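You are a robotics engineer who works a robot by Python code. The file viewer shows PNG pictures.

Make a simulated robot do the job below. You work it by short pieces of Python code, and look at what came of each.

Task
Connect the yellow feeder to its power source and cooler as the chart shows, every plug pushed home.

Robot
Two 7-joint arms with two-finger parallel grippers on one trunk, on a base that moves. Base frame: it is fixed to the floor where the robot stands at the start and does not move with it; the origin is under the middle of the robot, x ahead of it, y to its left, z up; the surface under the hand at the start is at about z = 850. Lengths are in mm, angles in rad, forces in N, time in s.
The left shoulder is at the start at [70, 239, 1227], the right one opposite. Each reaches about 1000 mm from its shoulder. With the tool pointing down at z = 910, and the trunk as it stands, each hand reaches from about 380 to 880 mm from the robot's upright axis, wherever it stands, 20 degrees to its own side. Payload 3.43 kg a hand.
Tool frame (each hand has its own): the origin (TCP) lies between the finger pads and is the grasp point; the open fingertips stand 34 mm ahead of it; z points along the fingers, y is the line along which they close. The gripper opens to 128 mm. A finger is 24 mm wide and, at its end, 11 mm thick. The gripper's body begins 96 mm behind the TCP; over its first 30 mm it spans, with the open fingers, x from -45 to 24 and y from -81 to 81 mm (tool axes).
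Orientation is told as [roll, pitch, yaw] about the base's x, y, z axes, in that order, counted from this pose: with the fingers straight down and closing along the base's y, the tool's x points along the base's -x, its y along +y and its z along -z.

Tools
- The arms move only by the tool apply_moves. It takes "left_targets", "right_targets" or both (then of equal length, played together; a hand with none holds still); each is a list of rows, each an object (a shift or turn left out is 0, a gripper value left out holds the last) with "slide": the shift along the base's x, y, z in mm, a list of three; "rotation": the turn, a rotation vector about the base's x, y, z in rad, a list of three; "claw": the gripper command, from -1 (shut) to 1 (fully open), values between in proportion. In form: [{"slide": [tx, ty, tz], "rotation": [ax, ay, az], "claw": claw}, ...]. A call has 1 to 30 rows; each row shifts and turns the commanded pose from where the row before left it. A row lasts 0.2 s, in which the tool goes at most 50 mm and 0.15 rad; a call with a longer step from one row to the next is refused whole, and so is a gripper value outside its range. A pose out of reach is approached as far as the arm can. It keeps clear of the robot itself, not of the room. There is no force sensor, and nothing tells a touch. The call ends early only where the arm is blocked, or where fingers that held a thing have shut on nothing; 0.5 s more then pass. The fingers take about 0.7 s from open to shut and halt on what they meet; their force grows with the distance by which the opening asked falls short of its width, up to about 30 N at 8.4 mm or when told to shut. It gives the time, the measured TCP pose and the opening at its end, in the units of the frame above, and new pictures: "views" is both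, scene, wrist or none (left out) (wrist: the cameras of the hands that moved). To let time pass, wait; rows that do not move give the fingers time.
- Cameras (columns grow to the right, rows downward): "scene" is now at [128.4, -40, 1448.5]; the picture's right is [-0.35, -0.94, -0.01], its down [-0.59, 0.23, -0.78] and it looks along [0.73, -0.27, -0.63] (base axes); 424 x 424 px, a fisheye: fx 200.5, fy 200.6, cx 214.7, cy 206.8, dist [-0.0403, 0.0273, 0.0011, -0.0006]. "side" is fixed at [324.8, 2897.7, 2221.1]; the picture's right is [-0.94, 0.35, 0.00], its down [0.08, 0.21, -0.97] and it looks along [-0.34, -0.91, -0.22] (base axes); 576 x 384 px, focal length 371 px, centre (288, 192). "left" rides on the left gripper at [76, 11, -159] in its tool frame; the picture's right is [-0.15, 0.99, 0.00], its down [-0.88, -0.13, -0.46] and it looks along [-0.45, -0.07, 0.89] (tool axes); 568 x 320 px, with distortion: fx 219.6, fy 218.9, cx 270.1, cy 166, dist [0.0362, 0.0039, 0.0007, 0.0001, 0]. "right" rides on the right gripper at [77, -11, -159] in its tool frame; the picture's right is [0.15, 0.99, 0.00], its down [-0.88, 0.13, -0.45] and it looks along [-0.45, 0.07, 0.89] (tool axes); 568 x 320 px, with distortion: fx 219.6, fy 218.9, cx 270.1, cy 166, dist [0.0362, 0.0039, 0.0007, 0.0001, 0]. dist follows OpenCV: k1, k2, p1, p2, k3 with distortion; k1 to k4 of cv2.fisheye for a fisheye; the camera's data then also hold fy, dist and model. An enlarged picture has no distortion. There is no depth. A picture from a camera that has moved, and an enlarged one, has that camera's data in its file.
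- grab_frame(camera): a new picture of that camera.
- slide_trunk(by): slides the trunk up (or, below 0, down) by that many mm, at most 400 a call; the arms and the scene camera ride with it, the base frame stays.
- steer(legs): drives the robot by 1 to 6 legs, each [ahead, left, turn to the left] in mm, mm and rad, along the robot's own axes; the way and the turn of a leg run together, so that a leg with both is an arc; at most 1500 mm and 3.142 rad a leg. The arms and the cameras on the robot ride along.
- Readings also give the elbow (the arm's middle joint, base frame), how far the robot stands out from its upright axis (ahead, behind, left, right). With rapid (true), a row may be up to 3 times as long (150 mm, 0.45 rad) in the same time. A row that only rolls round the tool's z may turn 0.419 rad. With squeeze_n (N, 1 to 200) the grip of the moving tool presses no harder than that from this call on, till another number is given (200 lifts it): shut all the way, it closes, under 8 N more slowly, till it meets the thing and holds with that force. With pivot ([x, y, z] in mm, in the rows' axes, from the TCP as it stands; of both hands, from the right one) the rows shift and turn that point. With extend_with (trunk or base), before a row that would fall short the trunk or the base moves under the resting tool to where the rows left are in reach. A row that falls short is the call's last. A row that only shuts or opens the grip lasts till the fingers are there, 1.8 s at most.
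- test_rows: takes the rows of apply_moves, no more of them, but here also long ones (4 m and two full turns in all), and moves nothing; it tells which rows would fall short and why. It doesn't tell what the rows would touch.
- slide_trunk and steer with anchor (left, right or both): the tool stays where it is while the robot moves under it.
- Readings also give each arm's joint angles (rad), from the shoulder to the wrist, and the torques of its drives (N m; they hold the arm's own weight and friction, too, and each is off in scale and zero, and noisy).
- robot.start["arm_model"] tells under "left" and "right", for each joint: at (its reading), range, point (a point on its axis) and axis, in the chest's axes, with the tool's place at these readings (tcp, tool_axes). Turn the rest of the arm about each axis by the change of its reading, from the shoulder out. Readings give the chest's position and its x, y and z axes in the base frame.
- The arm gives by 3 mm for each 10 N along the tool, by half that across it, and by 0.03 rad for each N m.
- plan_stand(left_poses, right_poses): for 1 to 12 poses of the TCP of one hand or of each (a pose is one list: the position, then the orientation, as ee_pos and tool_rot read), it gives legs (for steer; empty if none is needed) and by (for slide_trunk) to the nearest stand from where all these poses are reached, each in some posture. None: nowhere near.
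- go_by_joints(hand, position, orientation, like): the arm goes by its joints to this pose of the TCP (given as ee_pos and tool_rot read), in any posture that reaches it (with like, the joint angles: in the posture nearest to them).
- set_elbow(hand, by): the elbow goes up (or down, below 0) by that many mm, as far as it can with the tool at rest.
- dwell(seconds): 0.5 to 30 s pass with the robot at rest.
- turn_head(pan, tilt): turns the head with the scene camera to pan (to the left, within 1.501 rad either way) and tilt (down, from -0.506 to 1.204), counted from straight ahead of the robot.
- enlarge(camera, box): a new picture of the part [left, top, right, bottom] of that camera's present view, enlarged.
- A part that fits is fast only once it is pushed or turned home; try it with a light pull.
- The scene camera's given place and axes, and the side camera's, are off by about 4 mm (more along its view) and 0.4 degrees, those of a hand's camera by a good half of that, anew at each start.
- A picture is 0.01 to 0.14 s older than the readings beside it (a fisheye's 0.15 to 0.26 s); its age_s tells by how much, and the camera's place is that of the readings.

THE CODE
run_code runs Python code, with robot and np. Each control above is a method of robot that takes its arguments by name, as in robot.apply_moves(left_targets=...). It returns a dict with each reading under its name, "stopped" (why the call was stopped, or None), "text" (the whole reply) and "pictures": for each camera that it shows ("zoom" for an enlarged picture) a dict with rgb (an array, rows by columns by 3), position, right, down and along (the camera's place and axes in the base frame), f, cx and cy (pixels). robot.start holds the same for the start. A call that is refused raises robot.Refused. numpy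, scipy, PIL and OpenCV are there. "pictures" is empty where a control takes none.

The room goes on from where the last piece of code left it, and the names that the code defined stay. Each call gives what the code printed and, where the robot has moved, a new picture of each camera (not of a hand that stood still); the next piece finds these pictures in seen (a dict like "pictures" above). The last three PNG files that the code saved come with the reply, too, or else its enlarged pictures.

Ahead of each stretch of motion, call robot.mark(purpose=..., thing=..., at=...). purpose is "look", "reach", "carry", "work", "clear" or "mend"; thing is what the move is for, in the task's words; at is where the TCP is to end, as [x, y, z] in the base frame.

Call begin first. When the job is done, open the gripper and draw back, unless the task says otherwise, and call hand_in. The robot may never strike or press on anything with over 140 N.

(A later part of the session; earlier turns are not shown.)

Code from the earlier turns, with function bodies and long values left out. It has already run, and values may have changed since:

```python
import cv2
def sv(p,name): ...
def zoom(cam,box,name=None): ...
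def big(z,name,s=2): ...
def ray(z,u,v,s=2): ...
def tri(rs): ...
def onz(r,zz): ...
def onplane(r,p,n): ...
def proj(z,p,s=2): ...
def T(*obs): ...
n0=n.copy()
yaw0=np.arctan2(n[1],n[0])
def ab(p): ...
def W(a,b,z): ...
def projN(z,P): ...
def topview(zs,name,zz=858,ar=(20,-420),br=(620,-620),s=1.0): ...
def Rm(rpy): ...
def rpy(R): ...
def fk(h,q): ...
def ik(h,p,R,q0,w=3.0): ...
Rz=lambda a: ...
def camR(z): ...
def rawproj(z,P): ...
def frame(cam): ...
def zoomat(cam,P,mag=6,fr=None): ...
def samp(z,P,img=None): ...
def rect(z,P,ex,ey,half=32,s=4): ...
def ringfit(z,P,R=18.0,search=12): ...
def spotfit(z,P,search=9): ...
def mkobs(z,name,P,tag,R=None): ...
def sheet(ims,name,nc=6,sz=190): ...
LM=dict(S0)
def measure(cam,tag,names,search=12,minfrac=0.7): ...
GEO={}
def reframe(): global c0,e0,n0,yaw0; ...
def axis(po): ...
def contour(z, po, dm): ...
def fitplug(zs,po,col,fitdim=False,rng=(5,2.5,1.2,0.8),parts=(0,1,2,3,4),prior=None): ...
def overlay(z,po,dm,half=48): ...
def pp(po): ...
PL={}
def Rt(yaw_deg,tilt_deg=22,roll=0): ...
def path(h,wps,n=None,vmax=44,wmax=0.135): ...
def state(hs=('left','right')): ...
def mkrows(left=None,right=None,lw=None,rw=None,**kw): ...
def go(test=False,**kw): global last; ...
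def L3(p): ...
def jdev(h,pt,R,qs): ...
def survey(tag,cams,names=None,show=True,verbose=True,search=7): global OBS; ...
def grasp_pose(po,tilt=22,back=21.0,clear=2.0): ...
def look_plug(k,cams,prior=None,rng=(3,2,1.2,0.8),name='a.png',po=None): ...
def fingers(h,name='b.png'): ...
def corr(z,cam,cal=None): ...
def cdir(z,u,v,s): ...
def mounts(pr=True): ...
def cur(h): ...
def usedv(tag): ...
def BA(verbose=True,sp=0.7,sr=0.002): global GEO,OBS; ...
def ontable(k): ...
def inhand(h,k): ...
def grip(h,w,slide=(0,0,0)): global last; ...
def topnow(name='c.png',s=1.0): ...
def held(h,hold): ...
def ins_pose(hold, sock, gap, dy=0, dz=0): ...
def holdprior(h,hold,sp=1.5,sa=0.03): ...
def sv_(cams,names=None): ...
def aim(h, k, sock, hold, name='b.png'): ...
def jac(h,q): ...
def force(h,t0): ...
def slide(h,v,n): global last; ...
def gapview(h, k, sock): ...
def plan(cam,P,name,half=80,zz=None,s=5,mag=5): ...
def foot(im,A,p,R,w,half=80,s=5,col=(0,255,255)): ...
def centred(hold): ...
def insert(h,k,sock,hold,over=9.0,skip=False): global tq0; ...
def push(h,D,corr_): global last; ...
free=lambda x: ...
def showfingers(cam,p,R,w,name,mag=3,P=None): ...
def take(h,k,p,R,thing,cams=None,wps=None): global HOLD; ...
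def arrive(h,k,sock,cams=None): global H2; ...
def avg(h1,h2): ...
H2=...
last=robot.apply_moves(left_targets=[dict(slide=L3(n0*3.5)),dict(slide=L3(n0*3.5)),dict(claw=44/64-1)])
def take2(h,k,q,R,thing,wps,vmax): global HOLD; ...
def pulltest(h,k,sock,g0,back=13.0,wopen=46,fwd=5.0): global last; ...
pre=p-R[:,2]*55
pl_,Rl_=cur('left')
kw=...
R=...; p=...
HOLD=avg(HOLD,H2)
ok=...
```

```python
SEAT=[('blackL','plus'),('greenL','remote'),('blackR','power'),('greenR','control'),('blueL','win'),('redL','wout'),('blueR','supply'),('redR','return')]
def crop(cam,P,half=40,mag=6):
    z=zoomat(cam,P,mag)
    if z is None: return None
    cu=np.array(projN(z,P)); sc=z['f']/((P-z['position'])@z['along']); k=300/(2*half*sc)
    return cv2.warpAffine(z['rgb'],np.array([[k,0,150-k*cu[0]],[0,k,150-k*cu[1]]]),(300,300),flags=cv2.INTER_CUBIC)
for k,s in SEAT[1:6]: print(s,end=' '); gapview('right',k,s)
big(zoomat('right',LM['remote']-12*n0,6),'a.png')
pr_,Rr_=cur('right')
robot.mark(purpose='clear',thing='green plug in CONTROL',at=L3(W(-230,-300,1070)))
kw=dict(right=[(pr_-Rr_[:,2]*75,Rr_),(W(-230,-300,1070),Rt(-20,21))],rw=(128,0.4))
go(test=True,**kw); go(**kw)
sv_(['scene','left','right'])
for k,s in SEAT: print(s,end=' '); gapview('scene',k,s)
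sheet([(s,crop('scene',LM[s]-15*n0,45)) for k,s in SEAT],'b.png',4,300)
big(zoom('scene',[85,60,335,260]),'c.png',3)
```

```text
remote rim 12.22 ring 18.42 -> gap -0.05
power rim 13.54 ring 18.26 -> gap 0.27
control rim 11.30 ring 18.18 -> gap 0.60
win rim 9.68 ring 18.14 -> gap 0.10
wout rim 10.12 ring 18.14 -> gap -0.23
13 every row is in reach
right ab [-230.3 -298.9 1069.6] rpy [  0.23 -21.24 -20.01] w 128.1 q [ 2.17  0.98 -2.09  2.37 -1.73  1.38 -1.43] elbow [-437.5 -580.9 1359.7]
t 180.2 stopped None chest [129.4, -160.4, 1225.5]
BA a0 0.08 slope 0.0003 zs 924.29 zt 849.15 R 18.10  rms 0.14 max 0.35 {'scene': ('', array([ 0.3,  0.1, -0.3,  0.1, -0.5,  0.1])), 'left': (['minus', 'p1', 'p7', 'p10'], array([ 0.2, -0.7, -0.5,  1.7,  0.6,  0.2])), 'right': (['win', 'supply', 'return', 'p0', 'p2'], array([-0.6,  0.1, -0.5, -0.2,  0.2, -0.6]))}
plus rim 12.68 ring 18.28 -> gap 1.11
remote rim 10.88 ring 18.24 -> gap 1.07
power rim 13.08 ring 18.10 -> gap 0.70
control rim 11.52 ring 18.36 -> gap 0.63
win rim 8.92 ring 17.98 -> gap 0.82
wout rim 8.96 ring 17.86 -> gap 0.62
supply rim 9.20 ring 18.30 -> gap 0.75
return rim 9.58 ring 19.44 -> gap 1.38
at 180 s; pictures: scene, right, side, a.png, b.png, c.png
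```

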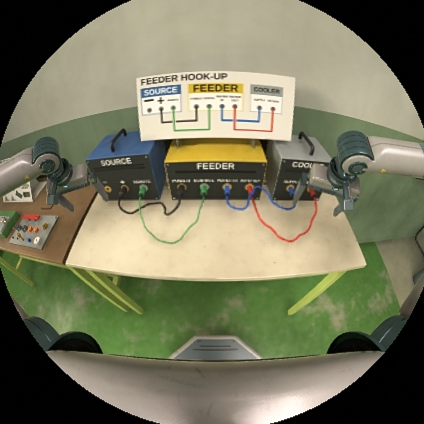

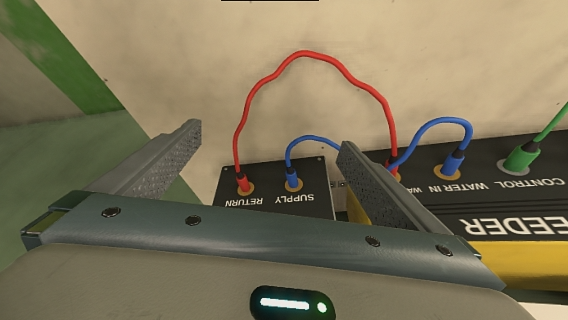

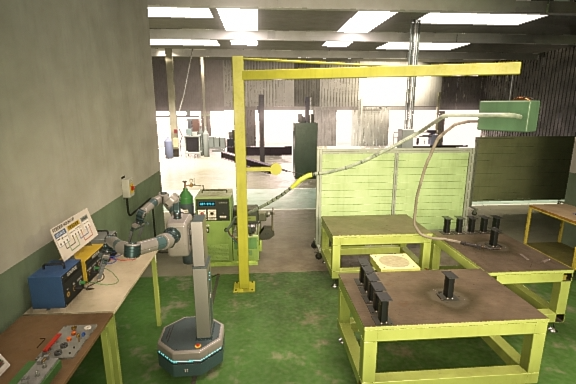

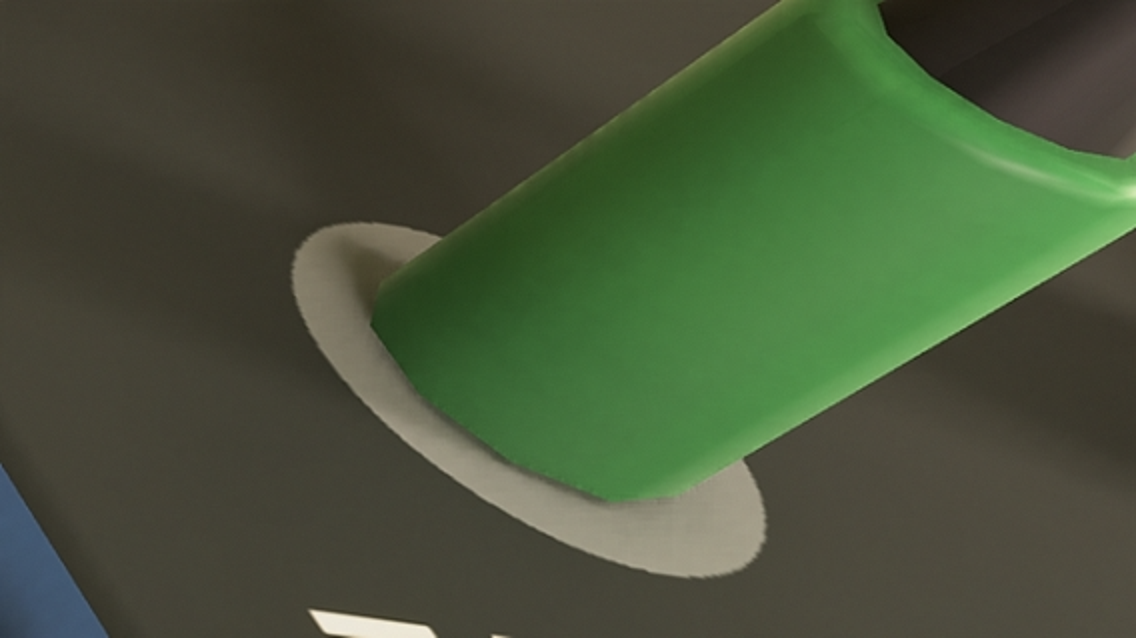

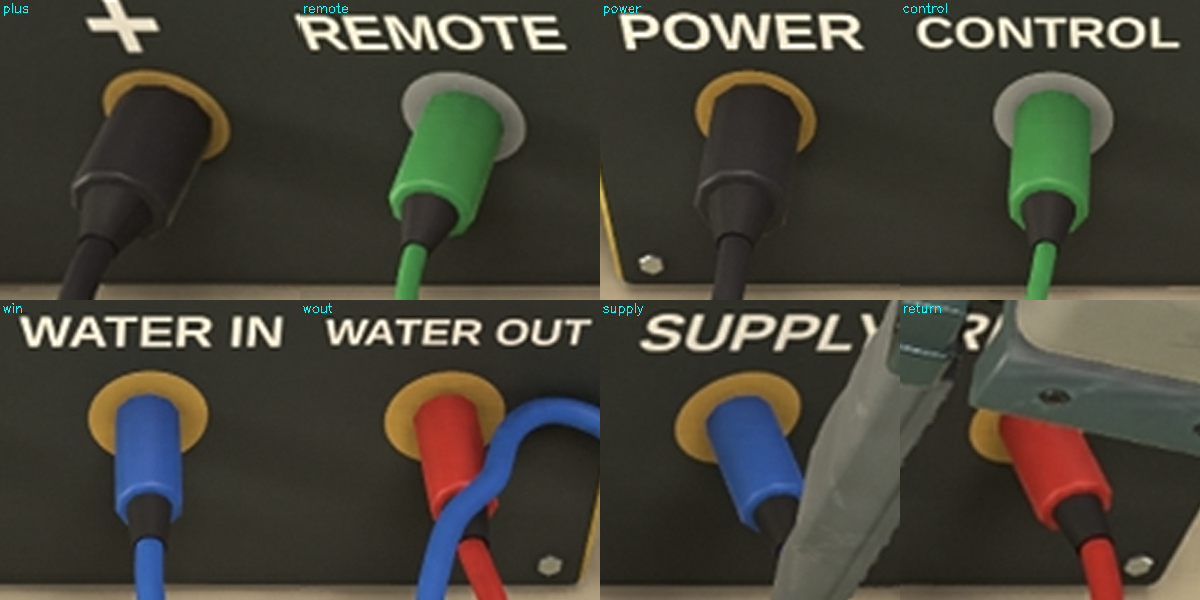

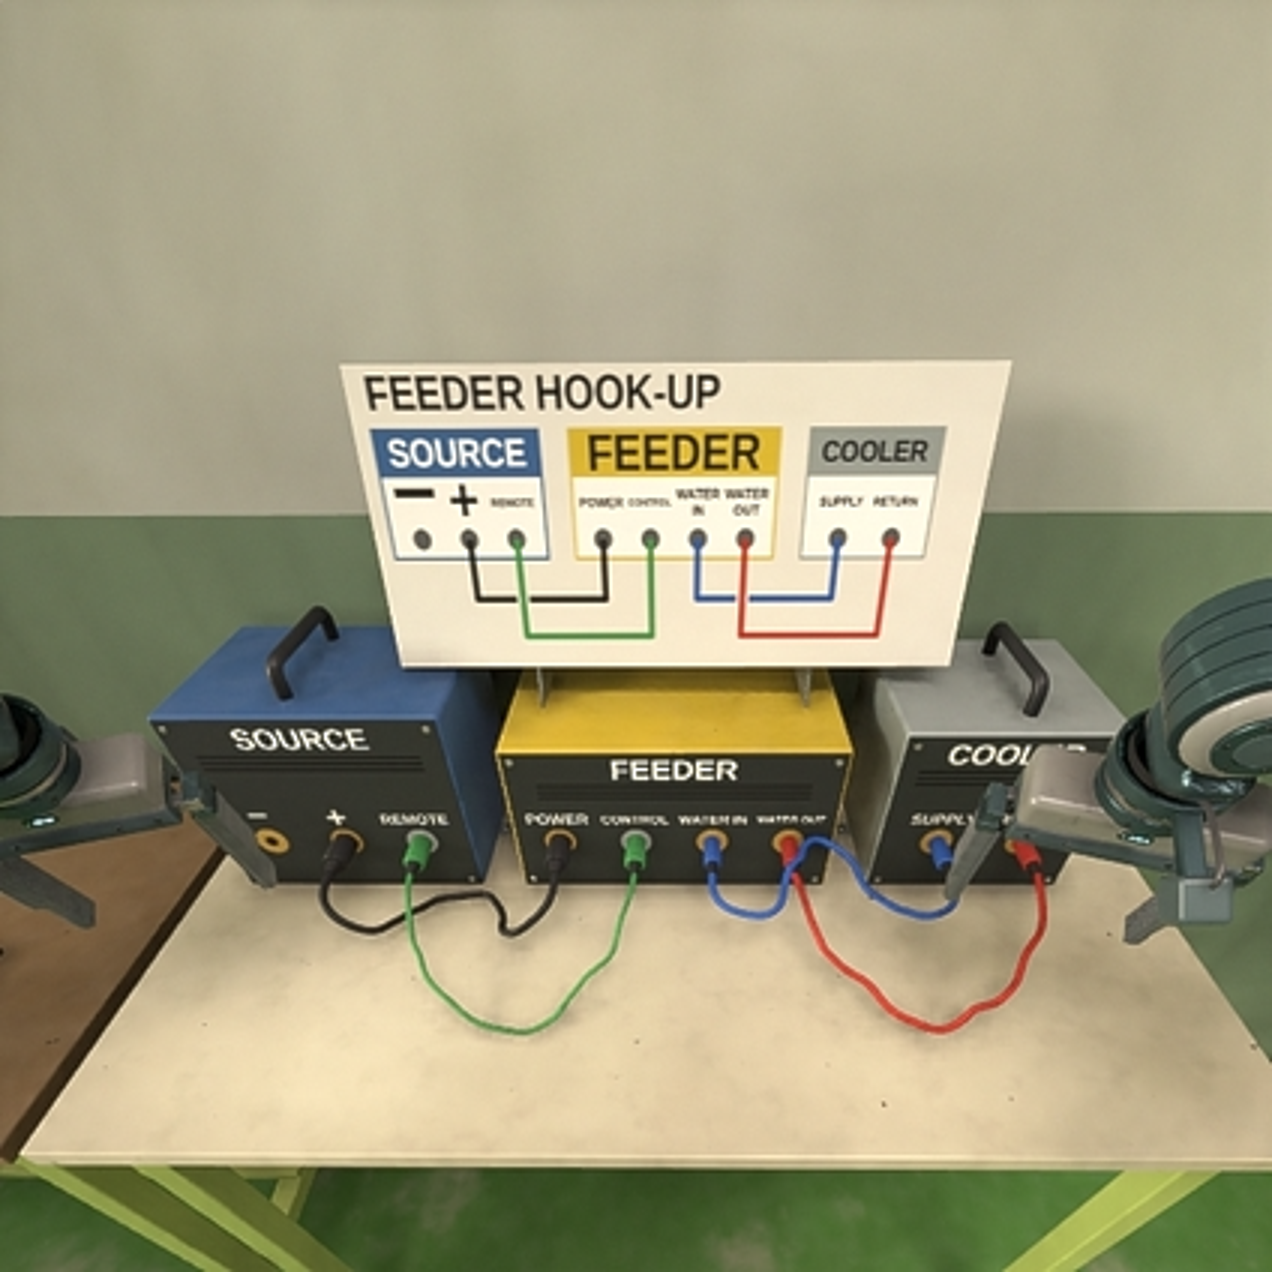

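```python
L=[('right','redR','return'),('right','blueR','supply'),('right','greenR','control'),('left','blackL','plus'),('left','blackR','power')]
for h,k,s in L: print(s,end=' '); gapview(h,k,s)
sheet([(s,crop(h,LM[s]-15*n0,40)) for h,k,s in L],'a.png',3,340)
```

```text
return rim 9.70 ring 18.08 -> gap 0.04
supply rim 9.30 ring 18.10 -> gap 0.59
control rim 11.34 ring 18.10 -> gap 0.39
plus rim 12.90 ring 18.14 -> gap 1.07
power rim 13.34 ring 18.34 -> gap 0.56
at 180 s; pictures: a.png
```

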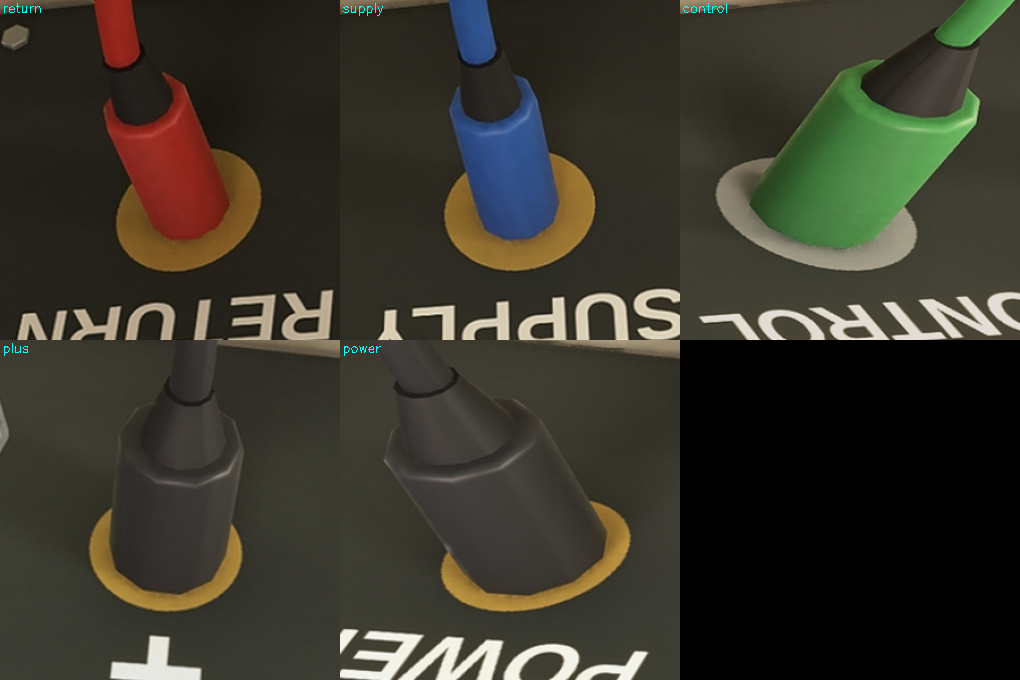

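Request:
hand_in()

```text
Handed in.
```

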